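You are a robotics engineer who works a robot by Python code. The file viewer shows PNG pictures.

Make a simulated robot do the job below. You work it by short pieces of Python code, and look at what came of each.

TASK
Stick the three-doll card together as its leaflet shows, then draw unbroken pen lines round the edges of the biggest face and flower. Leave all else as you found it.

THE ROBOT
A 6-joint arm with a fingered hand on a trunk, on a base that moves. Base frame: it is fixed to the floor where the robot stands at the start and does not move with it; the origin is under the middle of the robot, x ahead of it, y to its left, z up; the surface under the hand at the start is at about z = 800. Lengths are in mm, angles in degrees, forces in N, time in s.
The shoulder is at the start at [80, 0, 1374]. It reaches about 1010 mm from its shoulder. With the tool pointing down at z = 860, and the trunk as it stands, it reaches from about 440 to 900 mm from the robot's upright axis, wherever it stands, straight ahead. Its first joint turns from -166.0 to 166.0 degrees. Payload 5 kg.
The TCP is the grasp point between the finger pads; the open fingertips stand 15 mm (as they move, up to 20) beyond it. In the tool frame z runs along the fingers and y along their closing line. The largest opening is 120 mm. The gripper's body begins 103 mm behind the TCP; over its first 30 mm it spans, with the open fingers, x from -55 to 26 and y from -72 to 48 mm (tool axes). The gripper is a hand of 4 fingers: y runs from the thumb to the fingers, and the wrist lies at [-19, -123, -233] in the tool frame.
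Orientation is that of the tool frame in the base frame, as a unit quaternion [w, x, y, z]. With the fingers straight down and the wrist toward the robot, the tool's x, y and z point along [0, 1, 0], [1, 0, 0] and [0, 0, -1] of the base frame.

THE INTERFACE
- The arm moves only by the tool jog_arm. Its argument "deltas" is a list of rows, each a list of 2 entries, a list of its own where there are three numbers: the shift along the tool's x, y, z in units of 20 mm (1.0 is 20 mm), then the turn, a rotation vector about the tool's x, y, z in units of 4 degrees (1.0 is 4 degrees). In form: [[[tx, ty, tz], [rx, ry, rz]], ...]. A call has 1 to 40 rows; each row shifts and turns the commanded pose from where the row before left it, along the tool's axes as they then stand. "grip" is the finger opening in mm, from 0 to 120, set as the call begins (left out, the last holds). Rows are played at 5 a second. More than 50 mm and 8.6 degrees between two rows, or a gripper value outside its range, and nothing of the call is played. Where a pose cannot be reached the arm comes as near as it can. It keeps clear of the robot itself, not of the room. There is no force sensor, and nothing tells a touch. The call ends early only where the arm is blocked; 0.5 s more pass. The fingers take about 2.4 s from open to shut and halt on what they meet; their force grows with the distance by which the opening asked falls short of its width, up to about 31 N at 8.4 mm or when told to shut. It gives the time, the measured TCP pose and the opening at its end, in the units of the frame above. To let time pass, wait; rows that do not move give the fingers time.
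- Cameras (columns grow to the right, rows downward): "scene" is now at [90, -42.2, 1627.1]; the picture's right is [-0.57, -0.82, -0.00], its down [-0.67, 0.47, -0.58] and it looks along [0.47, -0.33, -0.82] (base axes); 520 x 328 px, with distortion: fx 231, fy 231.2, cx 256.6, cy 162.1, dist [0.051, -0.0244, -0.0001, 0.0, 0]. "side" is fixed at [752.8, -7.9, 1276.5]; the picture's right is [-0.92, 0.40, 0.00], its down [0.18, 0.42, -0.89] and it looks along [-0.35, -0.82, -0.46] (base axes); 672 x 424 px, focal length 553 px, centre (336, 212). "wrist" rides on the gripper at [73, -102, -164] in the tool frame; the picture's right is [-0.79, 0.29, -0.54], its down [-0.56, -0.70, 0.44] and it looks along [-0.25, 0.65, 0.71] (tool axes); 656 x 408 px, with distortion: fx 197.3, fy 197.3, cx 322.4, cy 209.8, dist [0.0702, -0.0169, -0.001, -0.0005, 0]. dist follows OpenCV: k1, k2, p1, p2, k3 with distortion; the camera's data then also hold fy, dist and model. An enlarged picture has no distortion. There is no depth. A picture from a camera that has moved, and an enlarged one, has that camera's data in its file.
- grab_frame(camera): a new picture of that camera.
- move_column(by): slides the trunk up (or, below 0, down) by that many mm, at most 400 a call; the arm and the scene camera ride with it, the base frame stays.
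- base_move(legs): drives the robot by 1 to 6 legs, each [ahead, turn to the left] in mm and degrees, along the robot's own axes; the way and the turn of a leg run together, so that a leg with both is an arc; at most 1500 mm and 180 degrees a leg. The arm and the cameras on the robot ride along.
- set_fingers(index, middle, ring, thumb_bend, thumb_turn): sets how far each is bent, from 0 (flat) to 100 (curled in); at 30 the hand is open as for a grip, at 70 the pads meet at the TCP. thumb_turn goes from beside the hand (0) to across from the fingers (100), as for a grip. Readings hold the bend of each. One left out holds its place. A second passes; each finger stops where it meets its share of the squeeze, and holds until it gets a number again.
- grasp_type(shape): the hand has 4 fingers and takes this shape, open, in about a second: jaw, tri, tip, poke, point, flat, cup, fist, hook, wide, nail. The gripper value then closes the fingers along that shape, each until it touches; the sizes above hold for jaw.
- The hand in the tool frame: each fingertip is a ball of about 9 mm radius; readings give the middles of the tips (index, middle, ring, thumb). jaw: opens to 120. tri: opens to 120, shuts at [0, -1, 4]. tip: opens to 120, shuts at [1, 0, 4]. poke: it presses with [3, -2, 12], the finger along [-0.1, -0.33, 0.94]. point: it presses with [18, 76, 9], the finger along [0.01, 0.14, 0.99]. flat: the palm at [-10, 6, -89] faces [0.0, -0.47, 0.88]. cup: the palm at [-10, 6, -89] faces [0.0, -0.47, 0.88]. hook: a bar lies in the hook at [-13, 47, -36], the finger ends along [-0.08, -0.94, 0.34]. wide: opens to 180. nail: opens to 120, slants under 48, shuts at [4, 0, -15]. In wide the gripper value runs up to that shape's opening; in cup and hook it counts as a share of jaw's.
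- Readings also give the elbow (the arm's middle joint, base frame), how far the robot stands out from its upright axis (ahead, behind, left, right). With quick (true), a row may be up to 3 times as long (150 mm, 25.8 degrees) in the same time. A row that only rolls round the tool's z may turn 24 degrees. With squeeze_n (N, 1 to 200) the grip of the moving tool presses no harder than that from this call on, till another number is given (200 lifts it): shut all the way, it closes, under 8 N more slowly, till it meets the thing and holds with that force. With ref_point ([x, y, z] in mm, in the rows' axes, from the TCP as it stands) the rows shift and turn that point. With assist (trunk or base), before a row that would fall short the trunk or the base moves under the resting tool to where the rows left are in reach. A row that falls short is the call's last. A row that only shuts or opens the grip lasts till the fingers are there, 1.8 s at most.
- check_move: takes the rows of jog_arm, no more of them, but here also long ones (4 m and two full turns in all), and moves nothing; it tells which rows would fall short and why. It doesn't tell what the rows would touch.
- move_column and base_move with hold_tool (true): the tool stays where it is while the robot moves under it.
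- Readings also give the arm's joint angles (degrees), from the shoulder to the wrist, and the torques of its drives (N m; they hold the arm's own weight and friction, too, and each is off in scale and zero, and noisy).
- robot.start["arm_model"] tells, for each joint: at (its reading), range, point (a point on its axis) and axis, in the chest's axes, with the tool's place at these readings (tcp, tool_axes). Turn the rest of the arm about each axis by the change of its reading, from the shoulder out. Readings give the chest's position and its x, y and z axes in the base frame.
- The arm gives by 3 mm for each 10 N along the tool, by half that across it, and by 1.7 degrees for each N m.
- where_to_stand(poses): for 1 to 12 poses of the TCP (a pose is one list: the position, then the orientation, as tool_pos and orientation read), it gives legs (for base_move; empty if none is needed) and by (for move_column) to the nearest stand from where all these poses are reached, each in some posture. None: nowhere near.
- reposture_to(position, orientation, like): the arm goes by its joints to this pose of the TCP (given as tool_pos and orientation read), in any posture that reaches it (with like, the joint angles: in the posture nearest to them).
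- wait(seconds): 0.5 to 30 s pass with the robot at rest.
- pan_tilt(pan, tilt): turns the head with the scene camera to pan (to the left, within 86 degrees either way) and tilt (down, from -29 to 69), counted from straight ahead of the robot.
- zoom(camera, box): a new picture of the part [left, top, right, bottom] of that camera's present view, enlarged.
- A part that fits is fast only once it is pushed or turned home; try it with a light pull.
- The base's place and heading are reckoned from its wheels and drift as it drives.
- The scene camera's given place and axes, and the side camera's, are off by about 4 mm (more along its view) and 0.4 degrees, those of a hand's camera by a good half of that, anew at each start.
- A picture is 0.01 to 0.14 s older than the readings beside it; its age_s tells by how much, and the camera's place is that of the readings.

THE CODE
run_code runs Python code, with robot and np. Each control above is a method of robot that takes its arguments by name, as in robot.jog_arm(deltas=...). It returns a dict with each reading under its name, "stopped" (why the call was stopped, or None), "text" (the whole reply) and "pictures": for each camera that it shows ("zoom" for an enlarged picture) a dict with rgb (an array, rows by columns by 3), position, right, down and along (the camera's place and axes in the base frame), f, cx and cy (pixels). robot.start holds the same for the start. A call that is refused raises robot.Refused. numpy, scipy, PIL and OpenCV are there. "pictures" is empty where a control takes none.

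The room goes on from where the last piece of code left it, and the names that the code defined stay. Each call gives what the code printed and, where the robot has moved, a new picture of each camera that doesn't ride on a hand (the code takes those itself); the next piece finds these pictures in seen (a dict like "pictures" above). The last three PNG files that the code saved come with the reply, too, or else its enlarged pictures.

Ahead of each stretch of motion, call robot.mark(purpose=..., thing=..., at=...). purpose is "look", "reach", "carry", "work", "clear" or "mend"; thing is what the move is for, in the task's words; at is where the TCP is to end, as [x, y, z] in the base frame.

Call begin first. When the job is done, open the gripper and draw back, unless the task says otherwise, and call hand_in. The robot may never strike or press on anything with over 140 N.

Request:
begin()

```text
The code runs in /workdir/runs/start0.
time: 0.0
tool_pos: [246.8, -434.7, 934.4]
orientation: [0.0, 0.707, 0.707, 0.0]
finger_gap: 119.8
shape: jaw
bend: [30.0, 30.0, 30.0, 30.0, 97.0]
fingertips: [[8.7, 68.1, 3.5], [-14.5, 69.1, 4.9], [-36.6, 68.3, 0.0], [0.2, -69.3, 2.3]]
joint angles: [84.3, 17.5, 0.0, 108.6, 41.4, -115.1, -62.5]
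joint torques: [0.46, 22.55, -0.24, 8.54, 1.72, 0.34, 0.11]
elbow: [96.9, -160.9, 999.4]
trunk travel left (down, up): [-653.0, 187.0]
robot x, y, heading: [3.8, 2.3, 0.2]
stands out: [340.0, 296.0, 338.0, 510.0]
chest position: [-0.2, 0.1, 1375.2]
chest axes: [[1.0, 0.0, 0.0], [0.0, 1.0, 0.0001], [0.0, -0.0001, 1.0]]
head pan, tilt: [-35.0, 54.7]
at 0 s; pictures: scene, side
```

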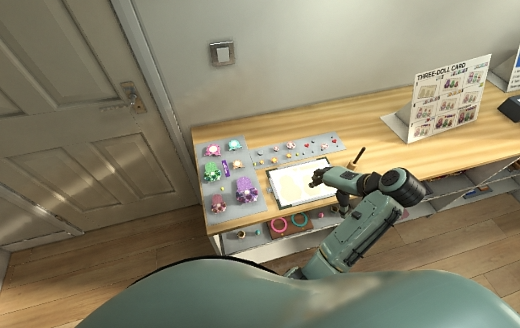

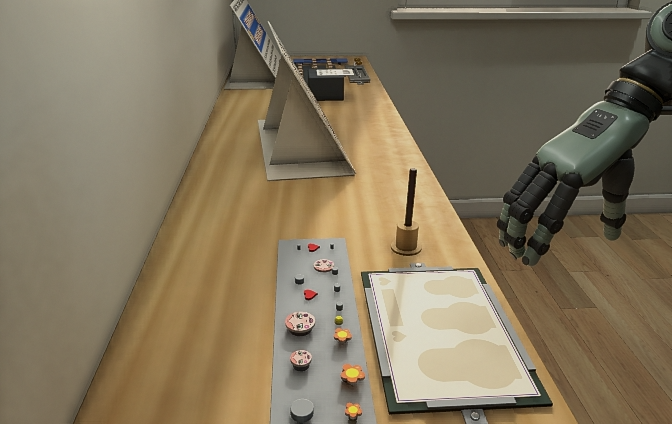

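```python
from PIL import Image
import os
print(robot.start.keys())
for k,v in robot.start['pictures'].items():
    print(k,{a:b for a,b in v.items() if a!='rgb'})
print(robot.start['arm_model'])
def save(p,name,scale=1):
    im=Image.fromarray(p['rgb'])
    if scale!=1: im=im.resize((int(im.width*scale),int(im.height*scale)),Image.LANCZOS)
    im.save(name)
Z={}
def zoom(cam,box,name):
    r=robot.zoom(camera=cam,box=box)
    p=r['pictures']['zoom']; Z[name]=p; save(p,name+'.png')
    print(name,p['rgb'].shape,{a:b for a,b in p.items() if a!='rgb'})
    return p
zoom('scene',[400,50,500,150],'leaf')
zoom('scene',[190,125,350,225],'parts')
zoom('scene',[195,130,275,220],'left')
```

```text
dict_keys(['stopped', 'text', 'time', 'tool_pos', 'orientation', 'finger_gap', 'shape', 'bend', 'fingertips', 'joint angles', 'joint torques', 'elbow', 'trunk travel left (down, up)', 'robot x, y, heading', 'stands out', 'chest position', 'chest axes', 'head pan, tilt', 'pictures', 'arm_model'])
scene {'position': array([  90. ,  -42.2, 1627.1]), 'right': array([-5.739e-01, -8.189e-01, -1.000e-04]), 'down': array([-0.6685,  0.4685, -0.5776]), 'along': array([ 0.473 , -0.3314, -0.8163]), 'f': 231.0, 'cx': 256.6, 'cy': 162.1, 'fy': 231.2, 'dist': array([ 0.051 , -0.0244, -0.0001,  0.    ,  0.    ]), 'model': 'radial', 'age_s': 0.071}
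wrist {'position': array([ 146.4, -362.4, 1097.7]), 'right': array([ 0.2898, -0.7896,  0.5411]), 'down': array([-0.7004, -0.5601, -0.4424]), 'along': array([ 0.6523, -0.2507, -0.7153]), 'f': 197.3, 'cx': 322.4, 'cy': 209.8, 'fy': 197.3, 'dist': array([ 0.0702, -0.0169, -0.001 , -0.0005,  0.    ]), 'model': 'radial', 'age_s': 0.101}
side {'position': array([ 752.8,   -7.9, 1276.5]), 'right': array([-0.9171,  0.3986,  0.    ]), 'down': array([ 0.1814,  0.4174, -0.8904]), 'along': array([-0.3549, -0.8167, -0.4551]), 'f': 552.8, 'cx': 336.0, 'cy': 212.0, 'age_s': 0.087}
{'at': [84.35, 17.54, 0.0, 108.65, 41.37, -115.09, -62.48], 'range': [[-164.0, 164.0], [-66.0, 124.0], [0.0, 0.0], [2.0, 147.0], [-164.0, 164.0], [-115.0, 115.0], [-172.0, 172.0]], 'point': [[80.0, 0.2, 105.1], [80.0, 0.2, 0.1], [83.6, -36.5, -116.4], [95.7, -158.7, -376.4], [106.6, -268.8, -343.4], [125.0, -454.4, -206.9], [167.1, -454.4, -262.8]], 'axis': [[0.0, -0.0001, -1.0], [-0.9951, -0.0985, 0.0], [0.0, 0.0, 0.0], [-0.9951, -0.0985, 0.0], [0.0795, -0.803, 0.5906], [-0.7084, -0.4624, -0.5333], [0.6015, -0.0001, -0.7989]], 'slides': [False, False, False, False, False, False, False], 'tcp': [247.8, -435.0, -440.0], 'tool_axes': [[-0.0002, 1.0, -0.0002], [1.0, 0.0002, -0.0004], [-0.0004, -0.0002, -1.0]]}
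leaf (327, 520, 3) {'position': array([  90. ,  -42.2, 1627.1]), 'right': array([-5.739e-01, -8.189e-01, -1.000e-04]), 'down': array([-0.6685,  0.4685, -0.5776]), 'along': array([ 0.473 , -0.3314, -0.8163]), 'f': 772.6, 'cx': -351.0, 'cy': 366.5, 'age_s': 0.071}
parts (327, 520, 3) {'position': array([  90. ,  -42.2, 1627.1]), 'right': array([-5.739e-01, -8.189e-01, -1.000e-04]), 'down': array([-0.6685,  0.4685, -0.5776]), 'along': array([ 0.473 , -0.3314, -0.8163]), 'f': 755.6, 'cx': 216.8, 'cy': 121.6, 'age_s': 0.071}
left (327, 520, 3) {'position': array([  90. ,  -42.2, 1627.1]), 'right': array([-5.739e-01, -8.189e-01, -1.000e-04]), 'down': array([-0.6685,  0.4685, -0.5776]), 'along': array([ 0.473 , -0.3314, -0.8163]), 'f': 844.0, 'cx': 338.5, 'cy': 116.7, 'age_s': 0.071}
at 0 s; pictures: leaf.png, parts.png, left.png
```

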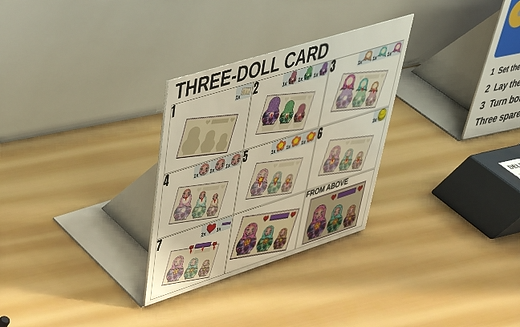

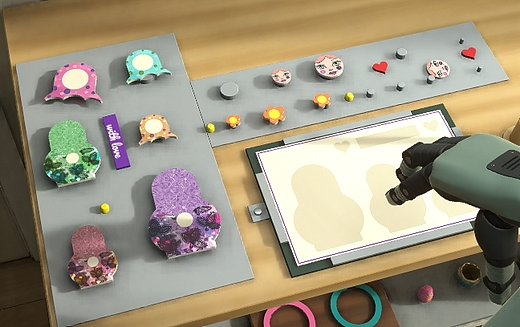

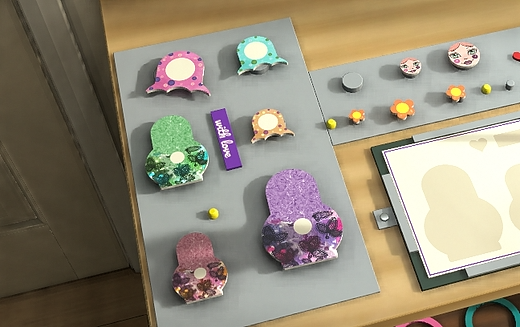

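```python
def z2(cam,box,name,s=2):
    r=robot.zoom(camera=cam,box=box)
    p=r['pictures']['zoom']; Z[name]=p; save(p,name+'.png',s)
    print(name,p['rgb'].shape,{a:b for a,b in p.items() if a in('f','cx','cy')})
    return p
z2('scene',[408,55,495,110],'l1',3)
z2('scene',[404,92,491,147],'l2',3)
z2('scene',[434,60,490,95],'l3',3)
```

```text
l1 (327, 520, 3) {'f': 1402.4, 'cx': -895.0, 'cy': 635.2}
l2 (327, 520, 3) {'f': 1400.3, 'cx': -870.7, 'cy': 416.5}
l3 (327, 520, 3) {'f': 2203.8, 'cx': -1650.5, 'cy': 949.9}
at 0 s; pictures: l1.png, l2.png, l3.png
```

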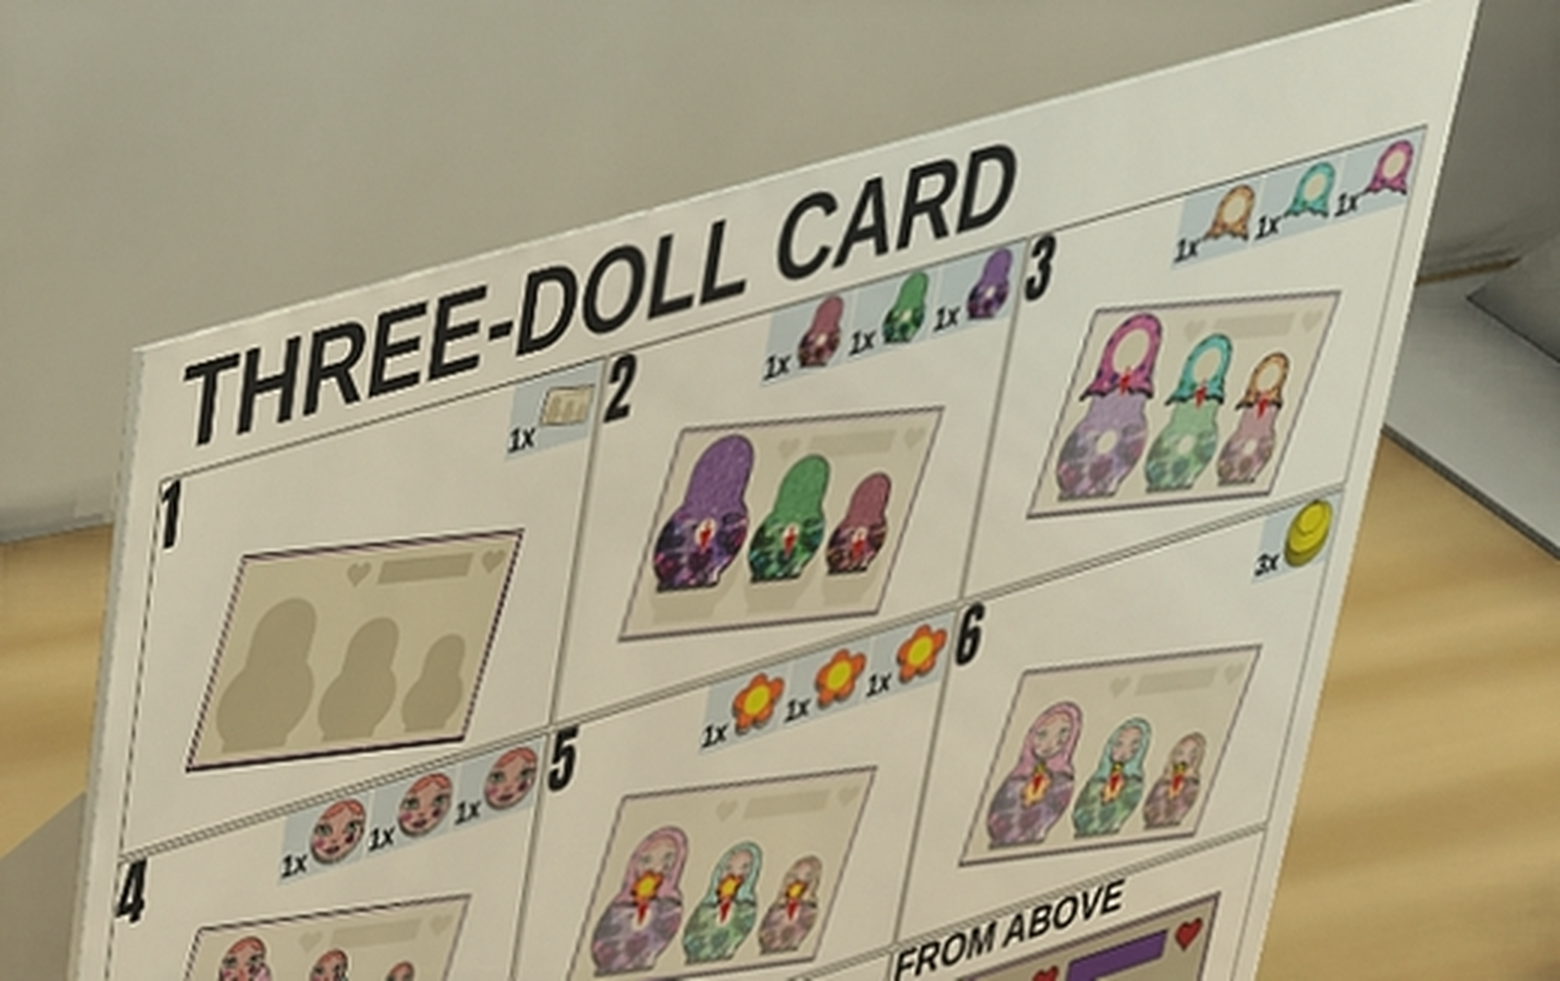

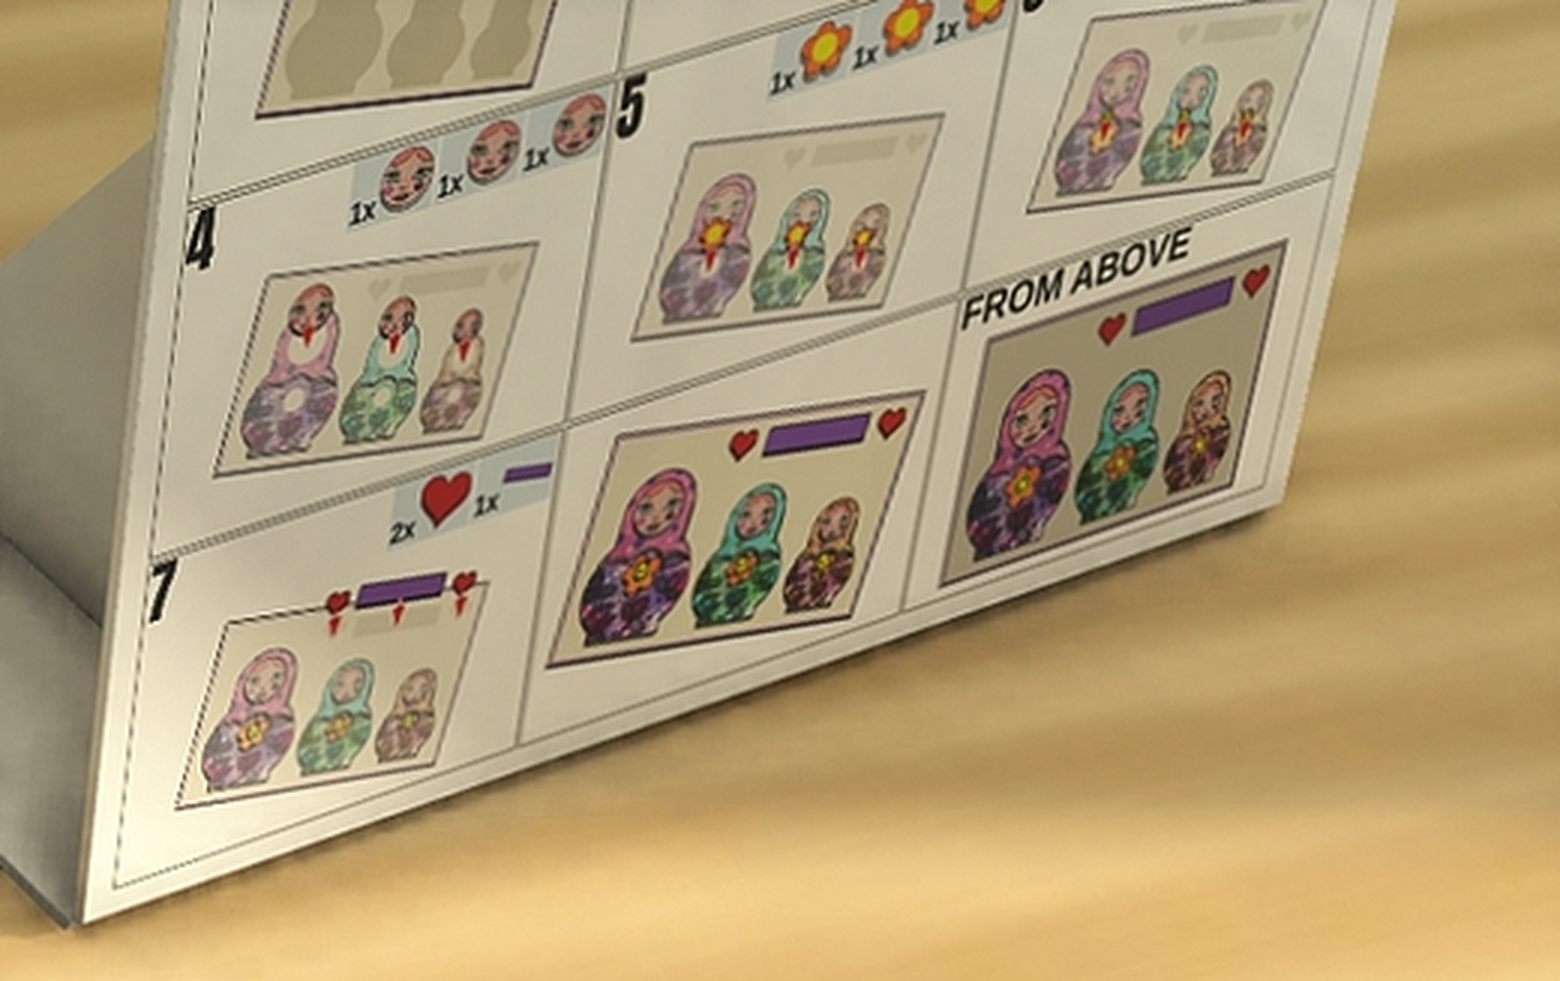

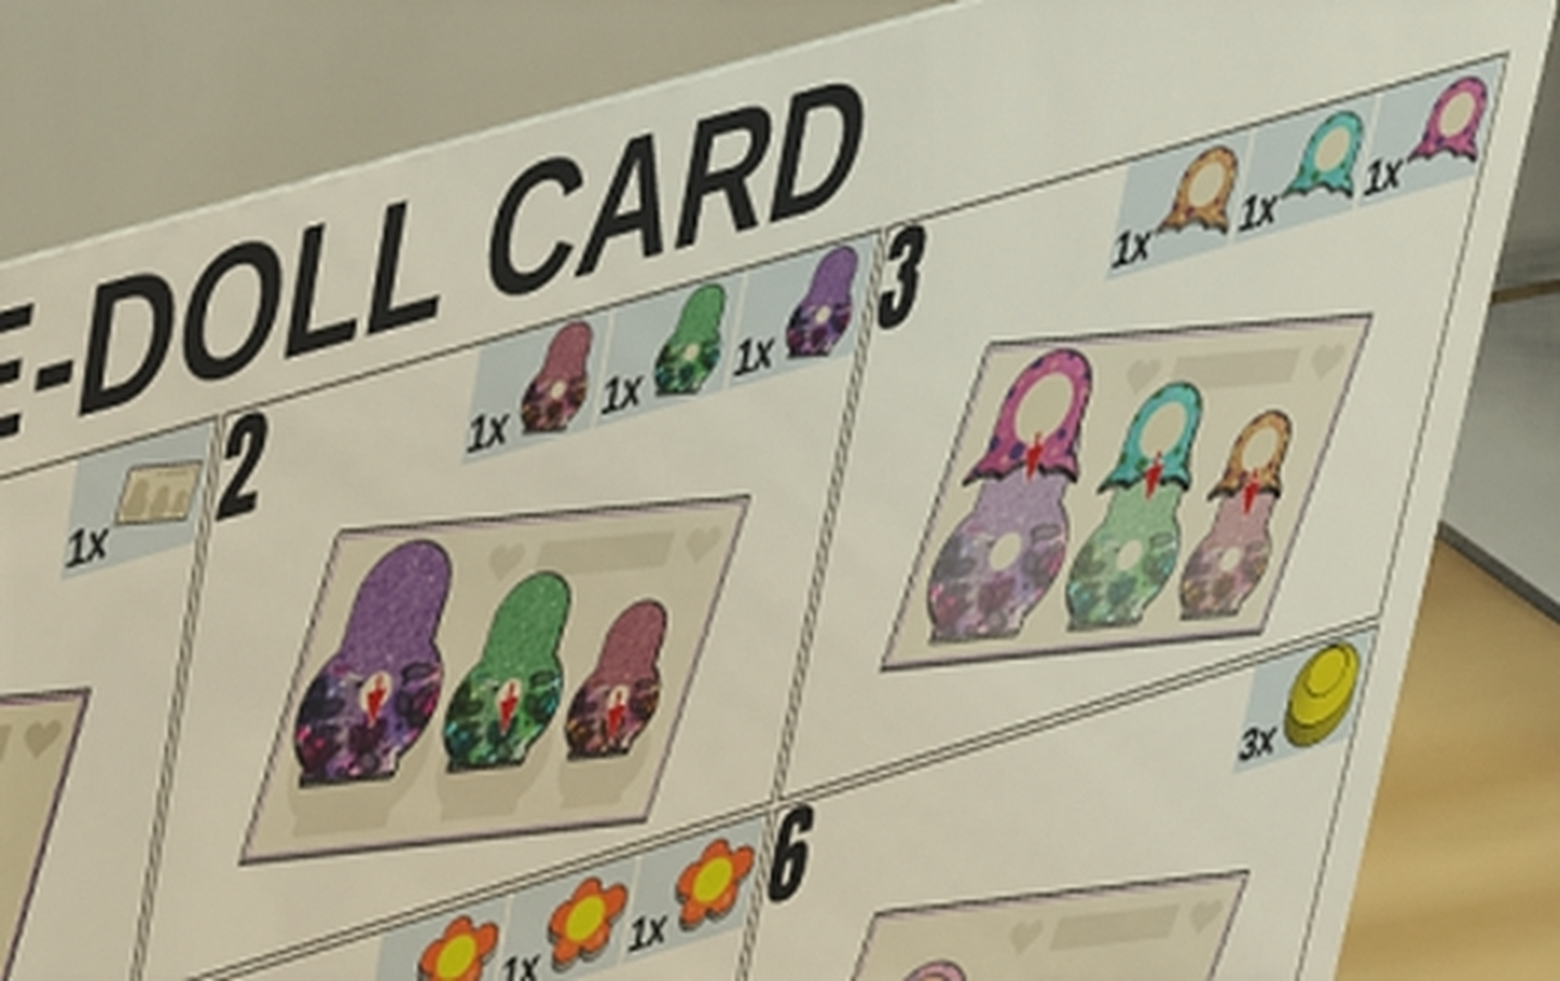

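```python
z2('scene',[190,132,277,187],'p1',3)
z2('scene',[190,168,277,223],'p2',3)
z2('scene',[255,125,347,180],'p3',3)
```

```text
p1 (327, 520, 3) {'f': 1377.8, 'cx': 396.7, 'cy': 179.2}
p2 (327, 520, 3) {'f': 1381.9, 'cx': 397.1, 'cy': -35.2}
p3 (327, 520, 3) {'f': 1314.4, 'cx': 9.0, 'cy': 218.3}
at 0 s; pictures: p1.png, p2.png, p3.png
```

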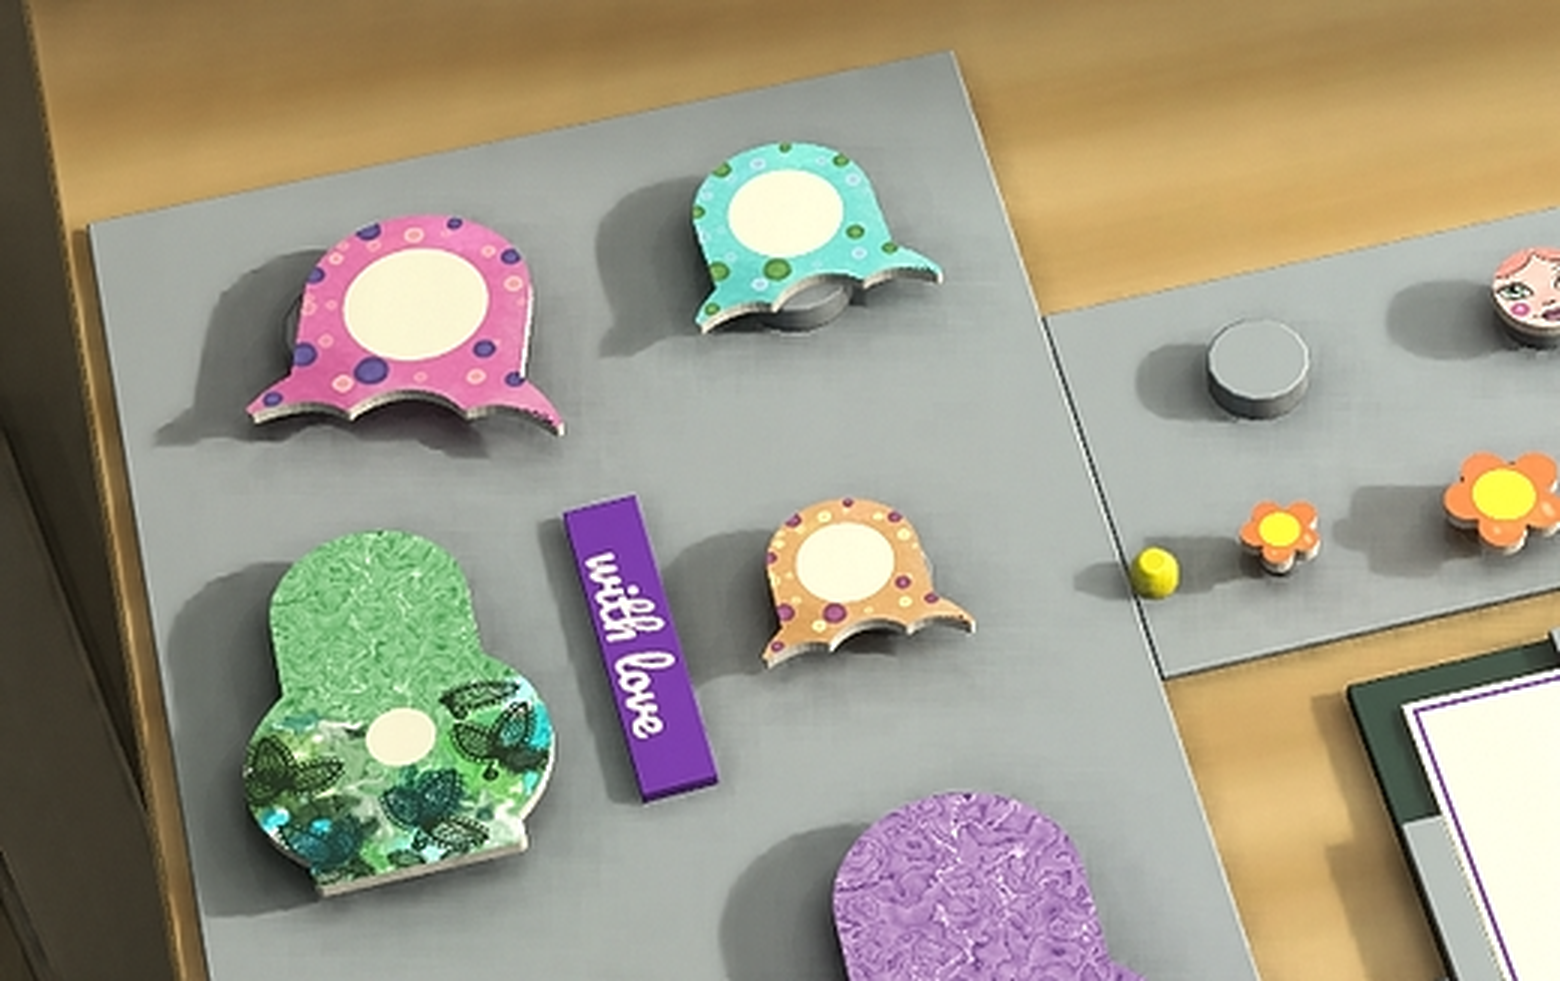

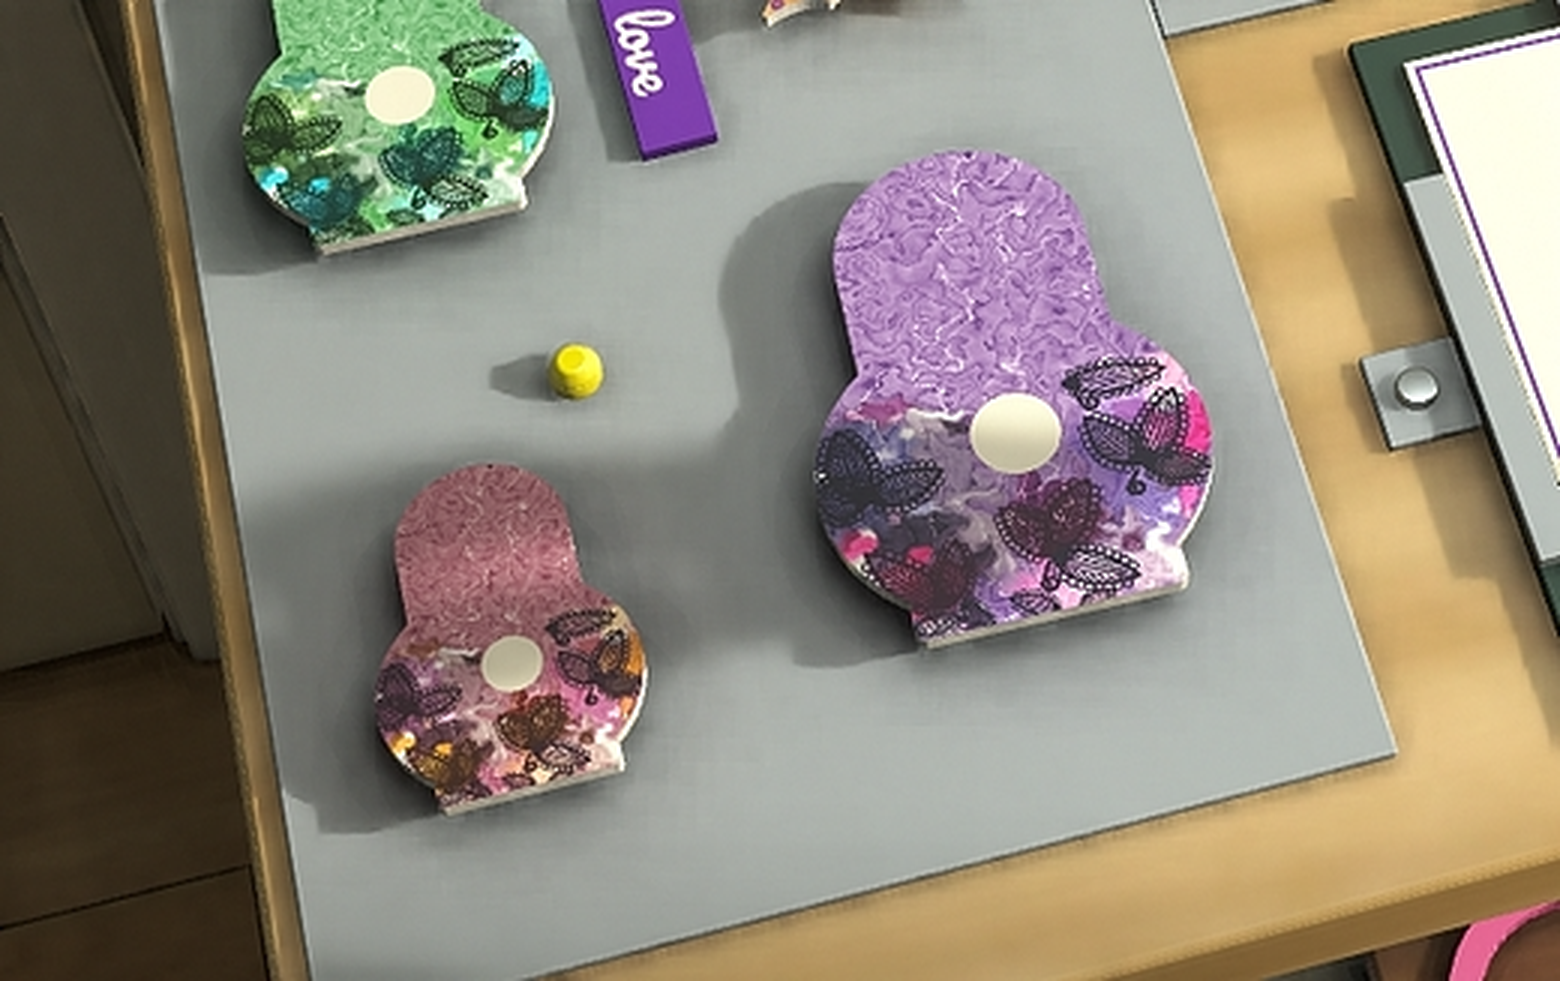

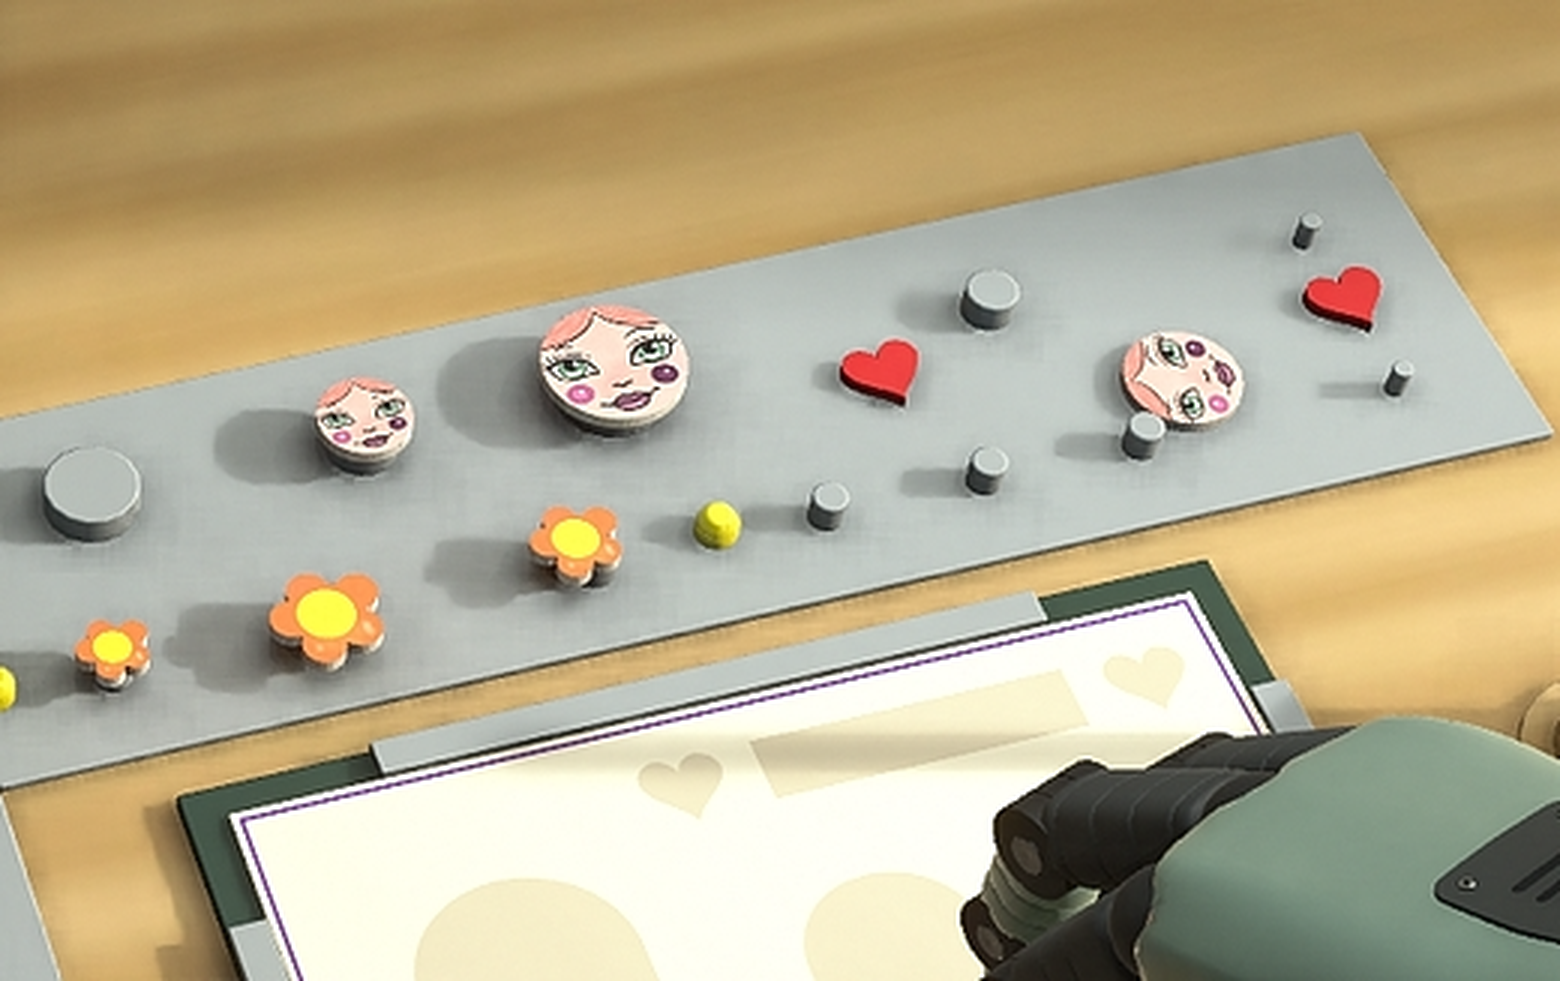

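```python
z2('side',[265,235,377,305],'s1',2)
z2('side',[265,295,377,365],'s2',2)
z2('side',[265,354,377,424],'s3',2)
```

```text
s1 (424, 672, 3) {'f': 3316.8, 'cx': 426.0, 'cy': -136.0}
s2 (424, 672, 3) {'f': 3316.8, 'cx': 426.0, 'cy': -496.0}
s3 (424, 672, 3) {'f': 3316.8, 'cx': 426.0, 'cy': -848.0}
at 0 s; pictures: s1.png, s2.png, s3.png
```

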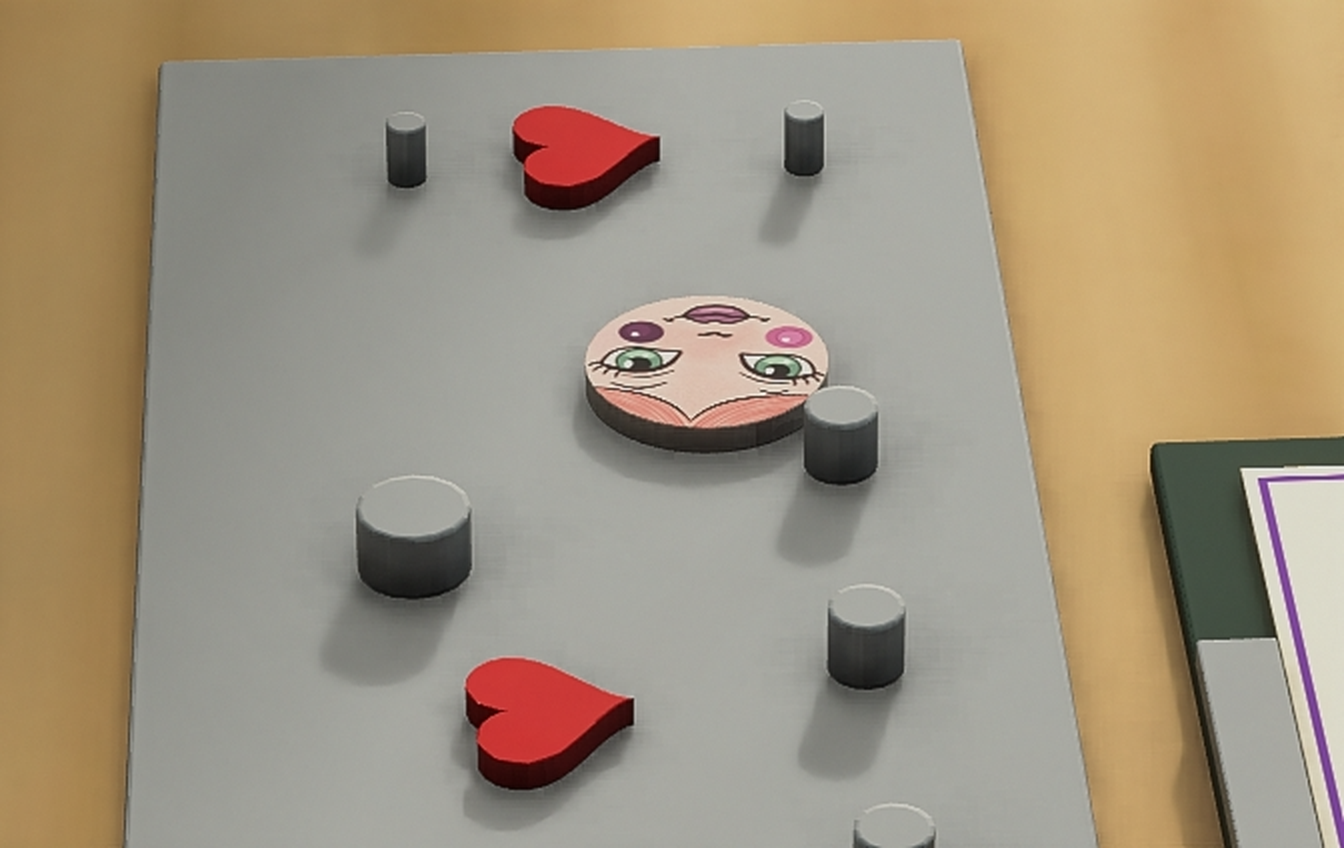

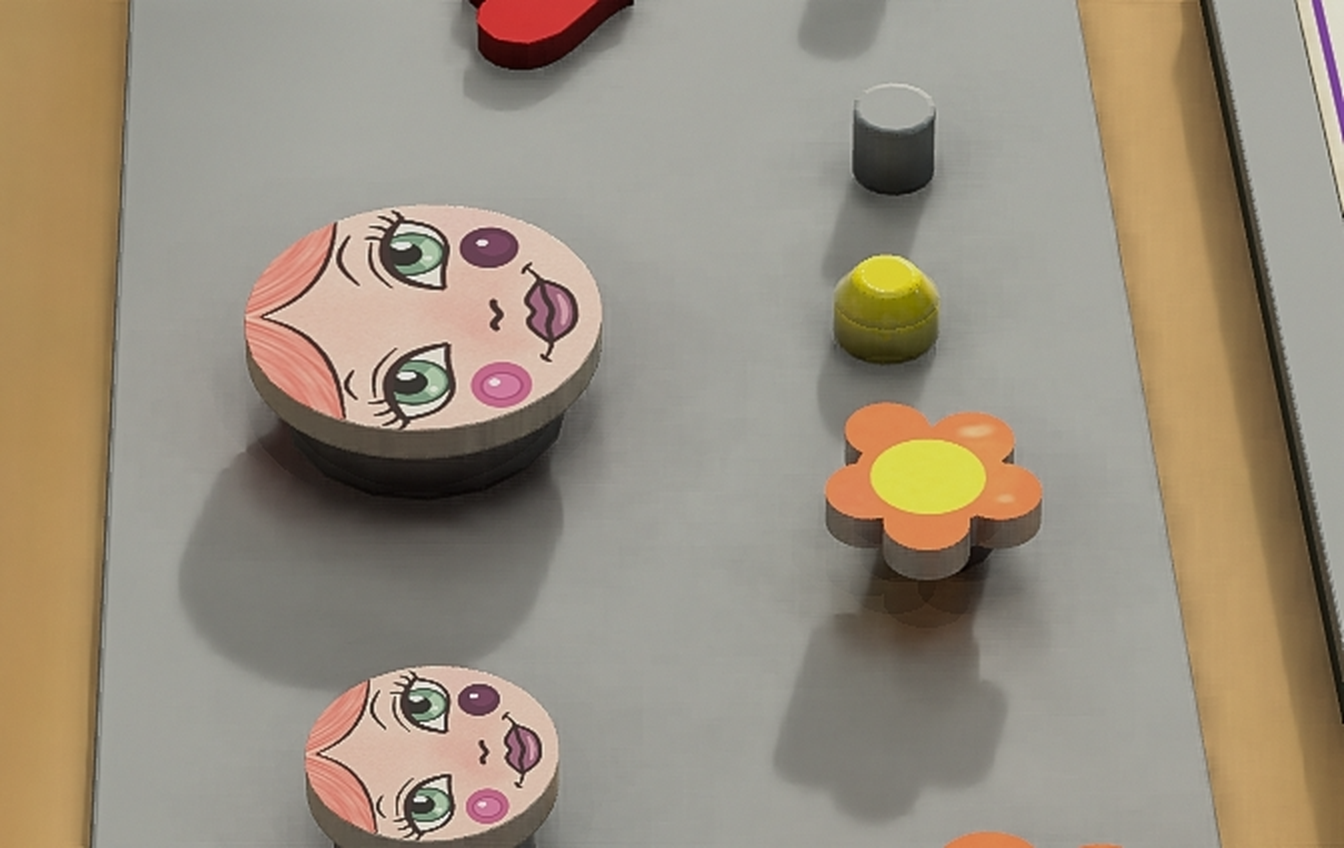

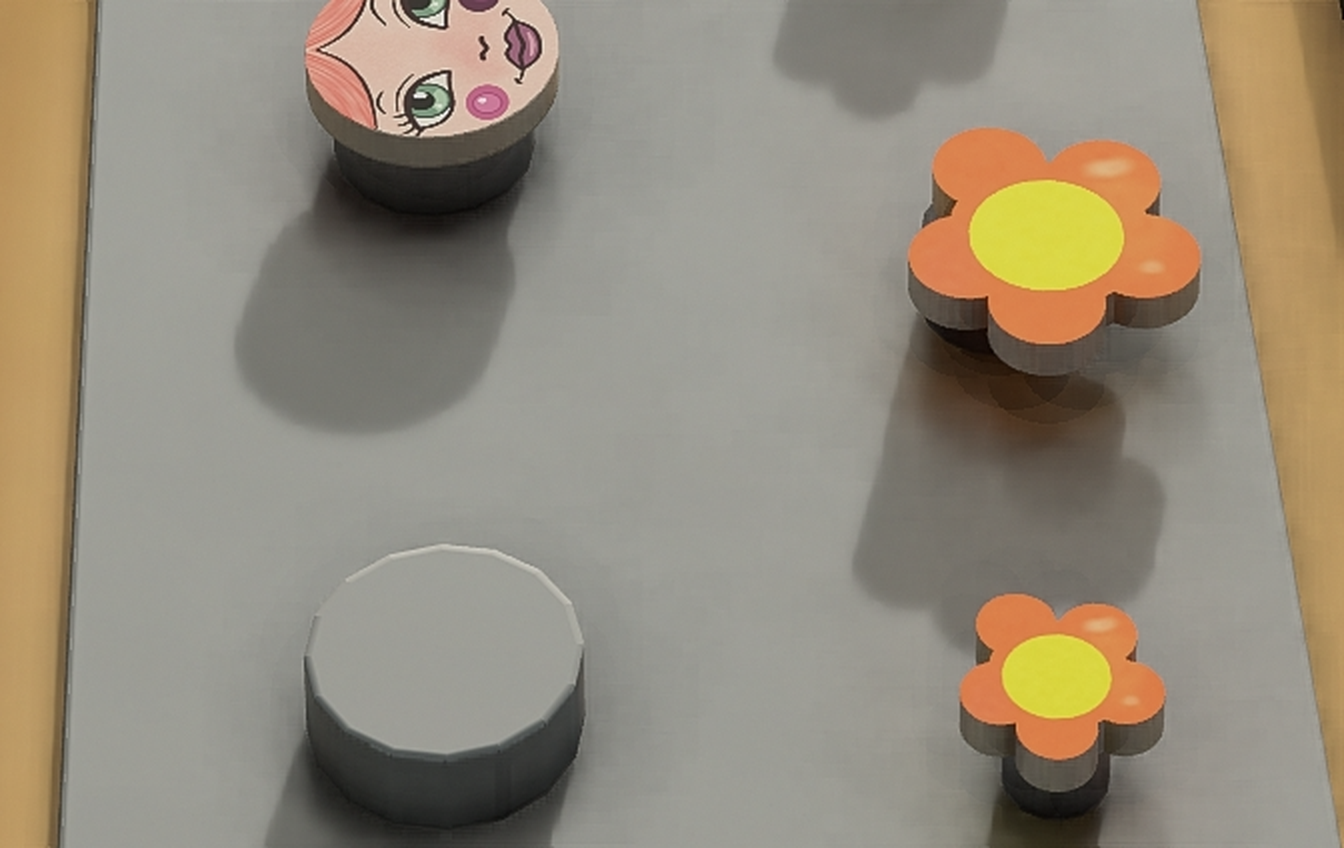

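```python
z2('side',[340,255,580,424],'c1',2)
z2('side',[340,160,490,265],'pen1',2)
r=robot.grab_frame(camera='wrist'); W0=r['pictures']['wrist']; save(W0,'w0.png',2)
```

```text
c1 (424, 672, 3) {'f': 1386.9, 'cx': 24.9, 'cy': -107.9}
pen1 (424, 672, 3) {'f': 2232.3, 'cx': 17.0, 'cy': 210.0}
at 0 s; pictures: c1.png, pen1.png, w0.png
```

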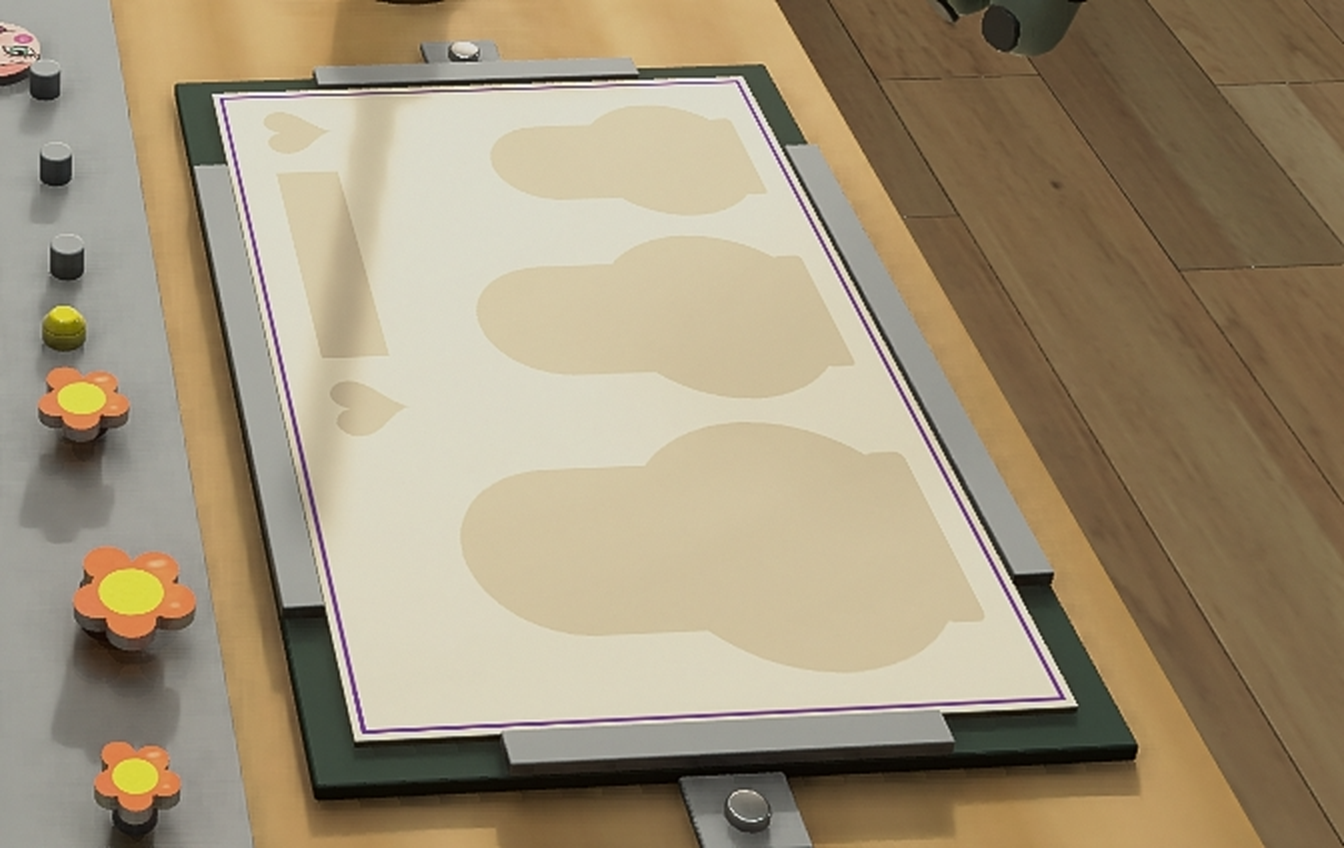

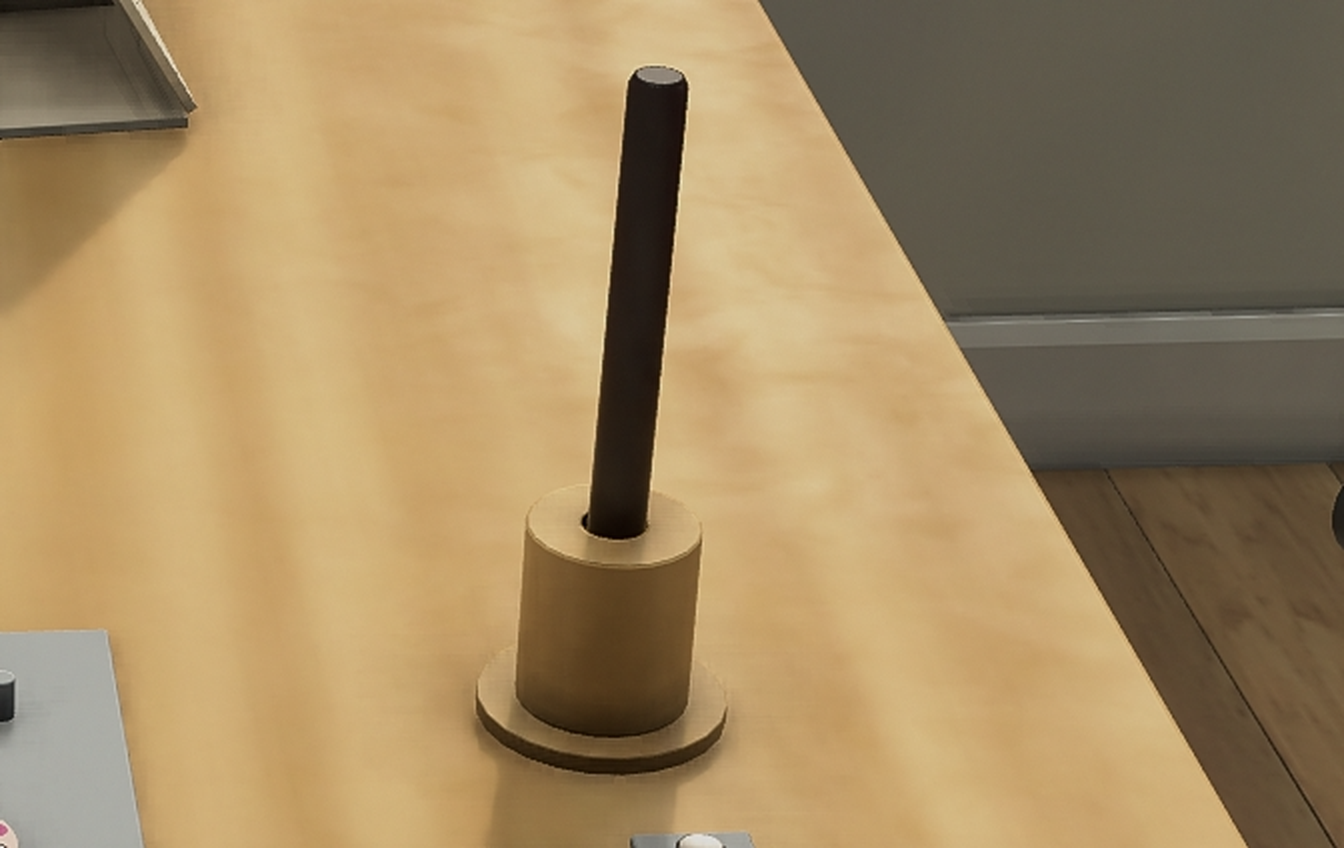

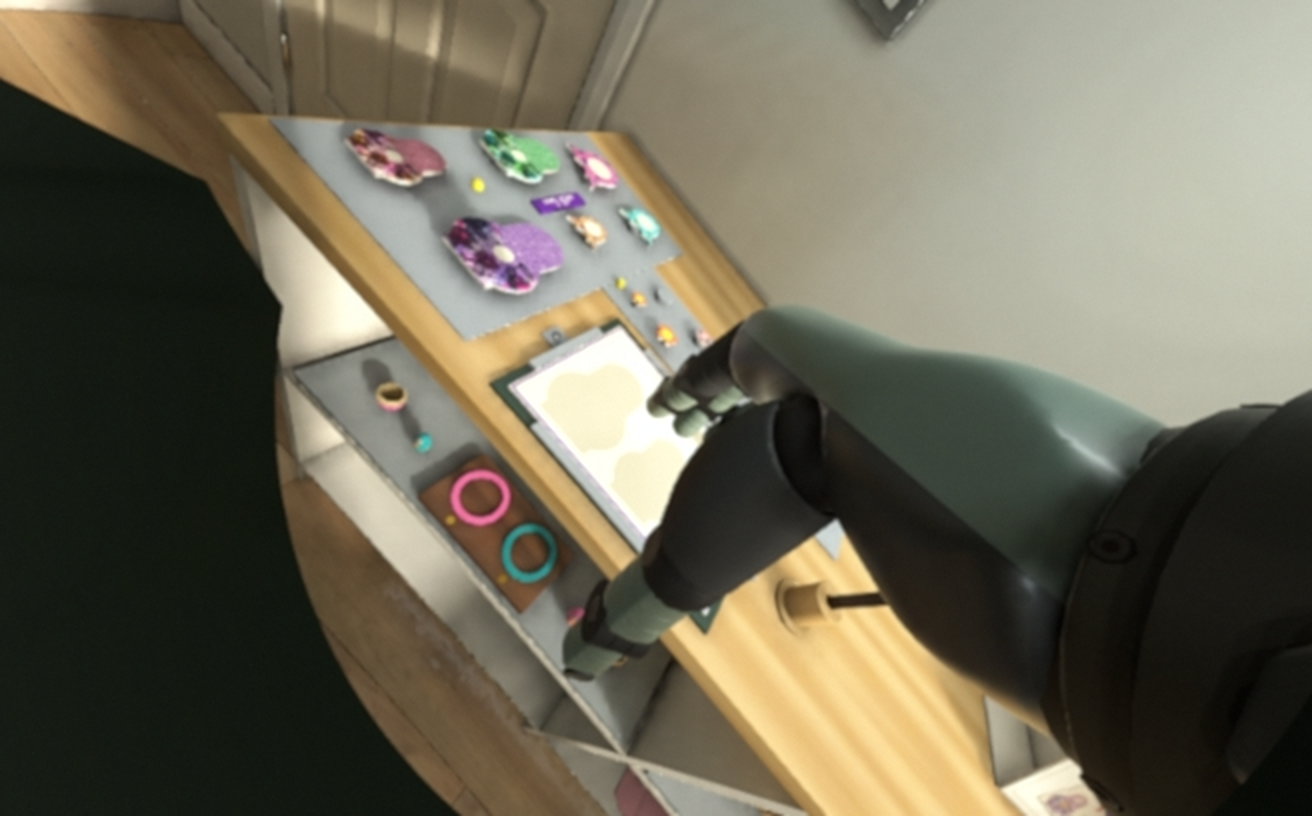

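```python
z2('scene',[262,145,362,213],'c2',3)
z2('scene',[315,135,402,190],'pen2',3)
z2('scene',[433,50,520,125],'sign',2)
```

```text
c2 (327, 520, 3) {'f': 1116.2, 'cx': -5.4, 'cy': 82.2}
pen2 (327, 520, 3) {'f': 1379.8, 'cx': -341.4, 'cy': 161.2}
sign (327, 520, 3) {'f': 1029.6, 'cx': -640.7, 'cy': 488.1}
at 0 s; pictures: c2.png, pen2.png, sign.png
```

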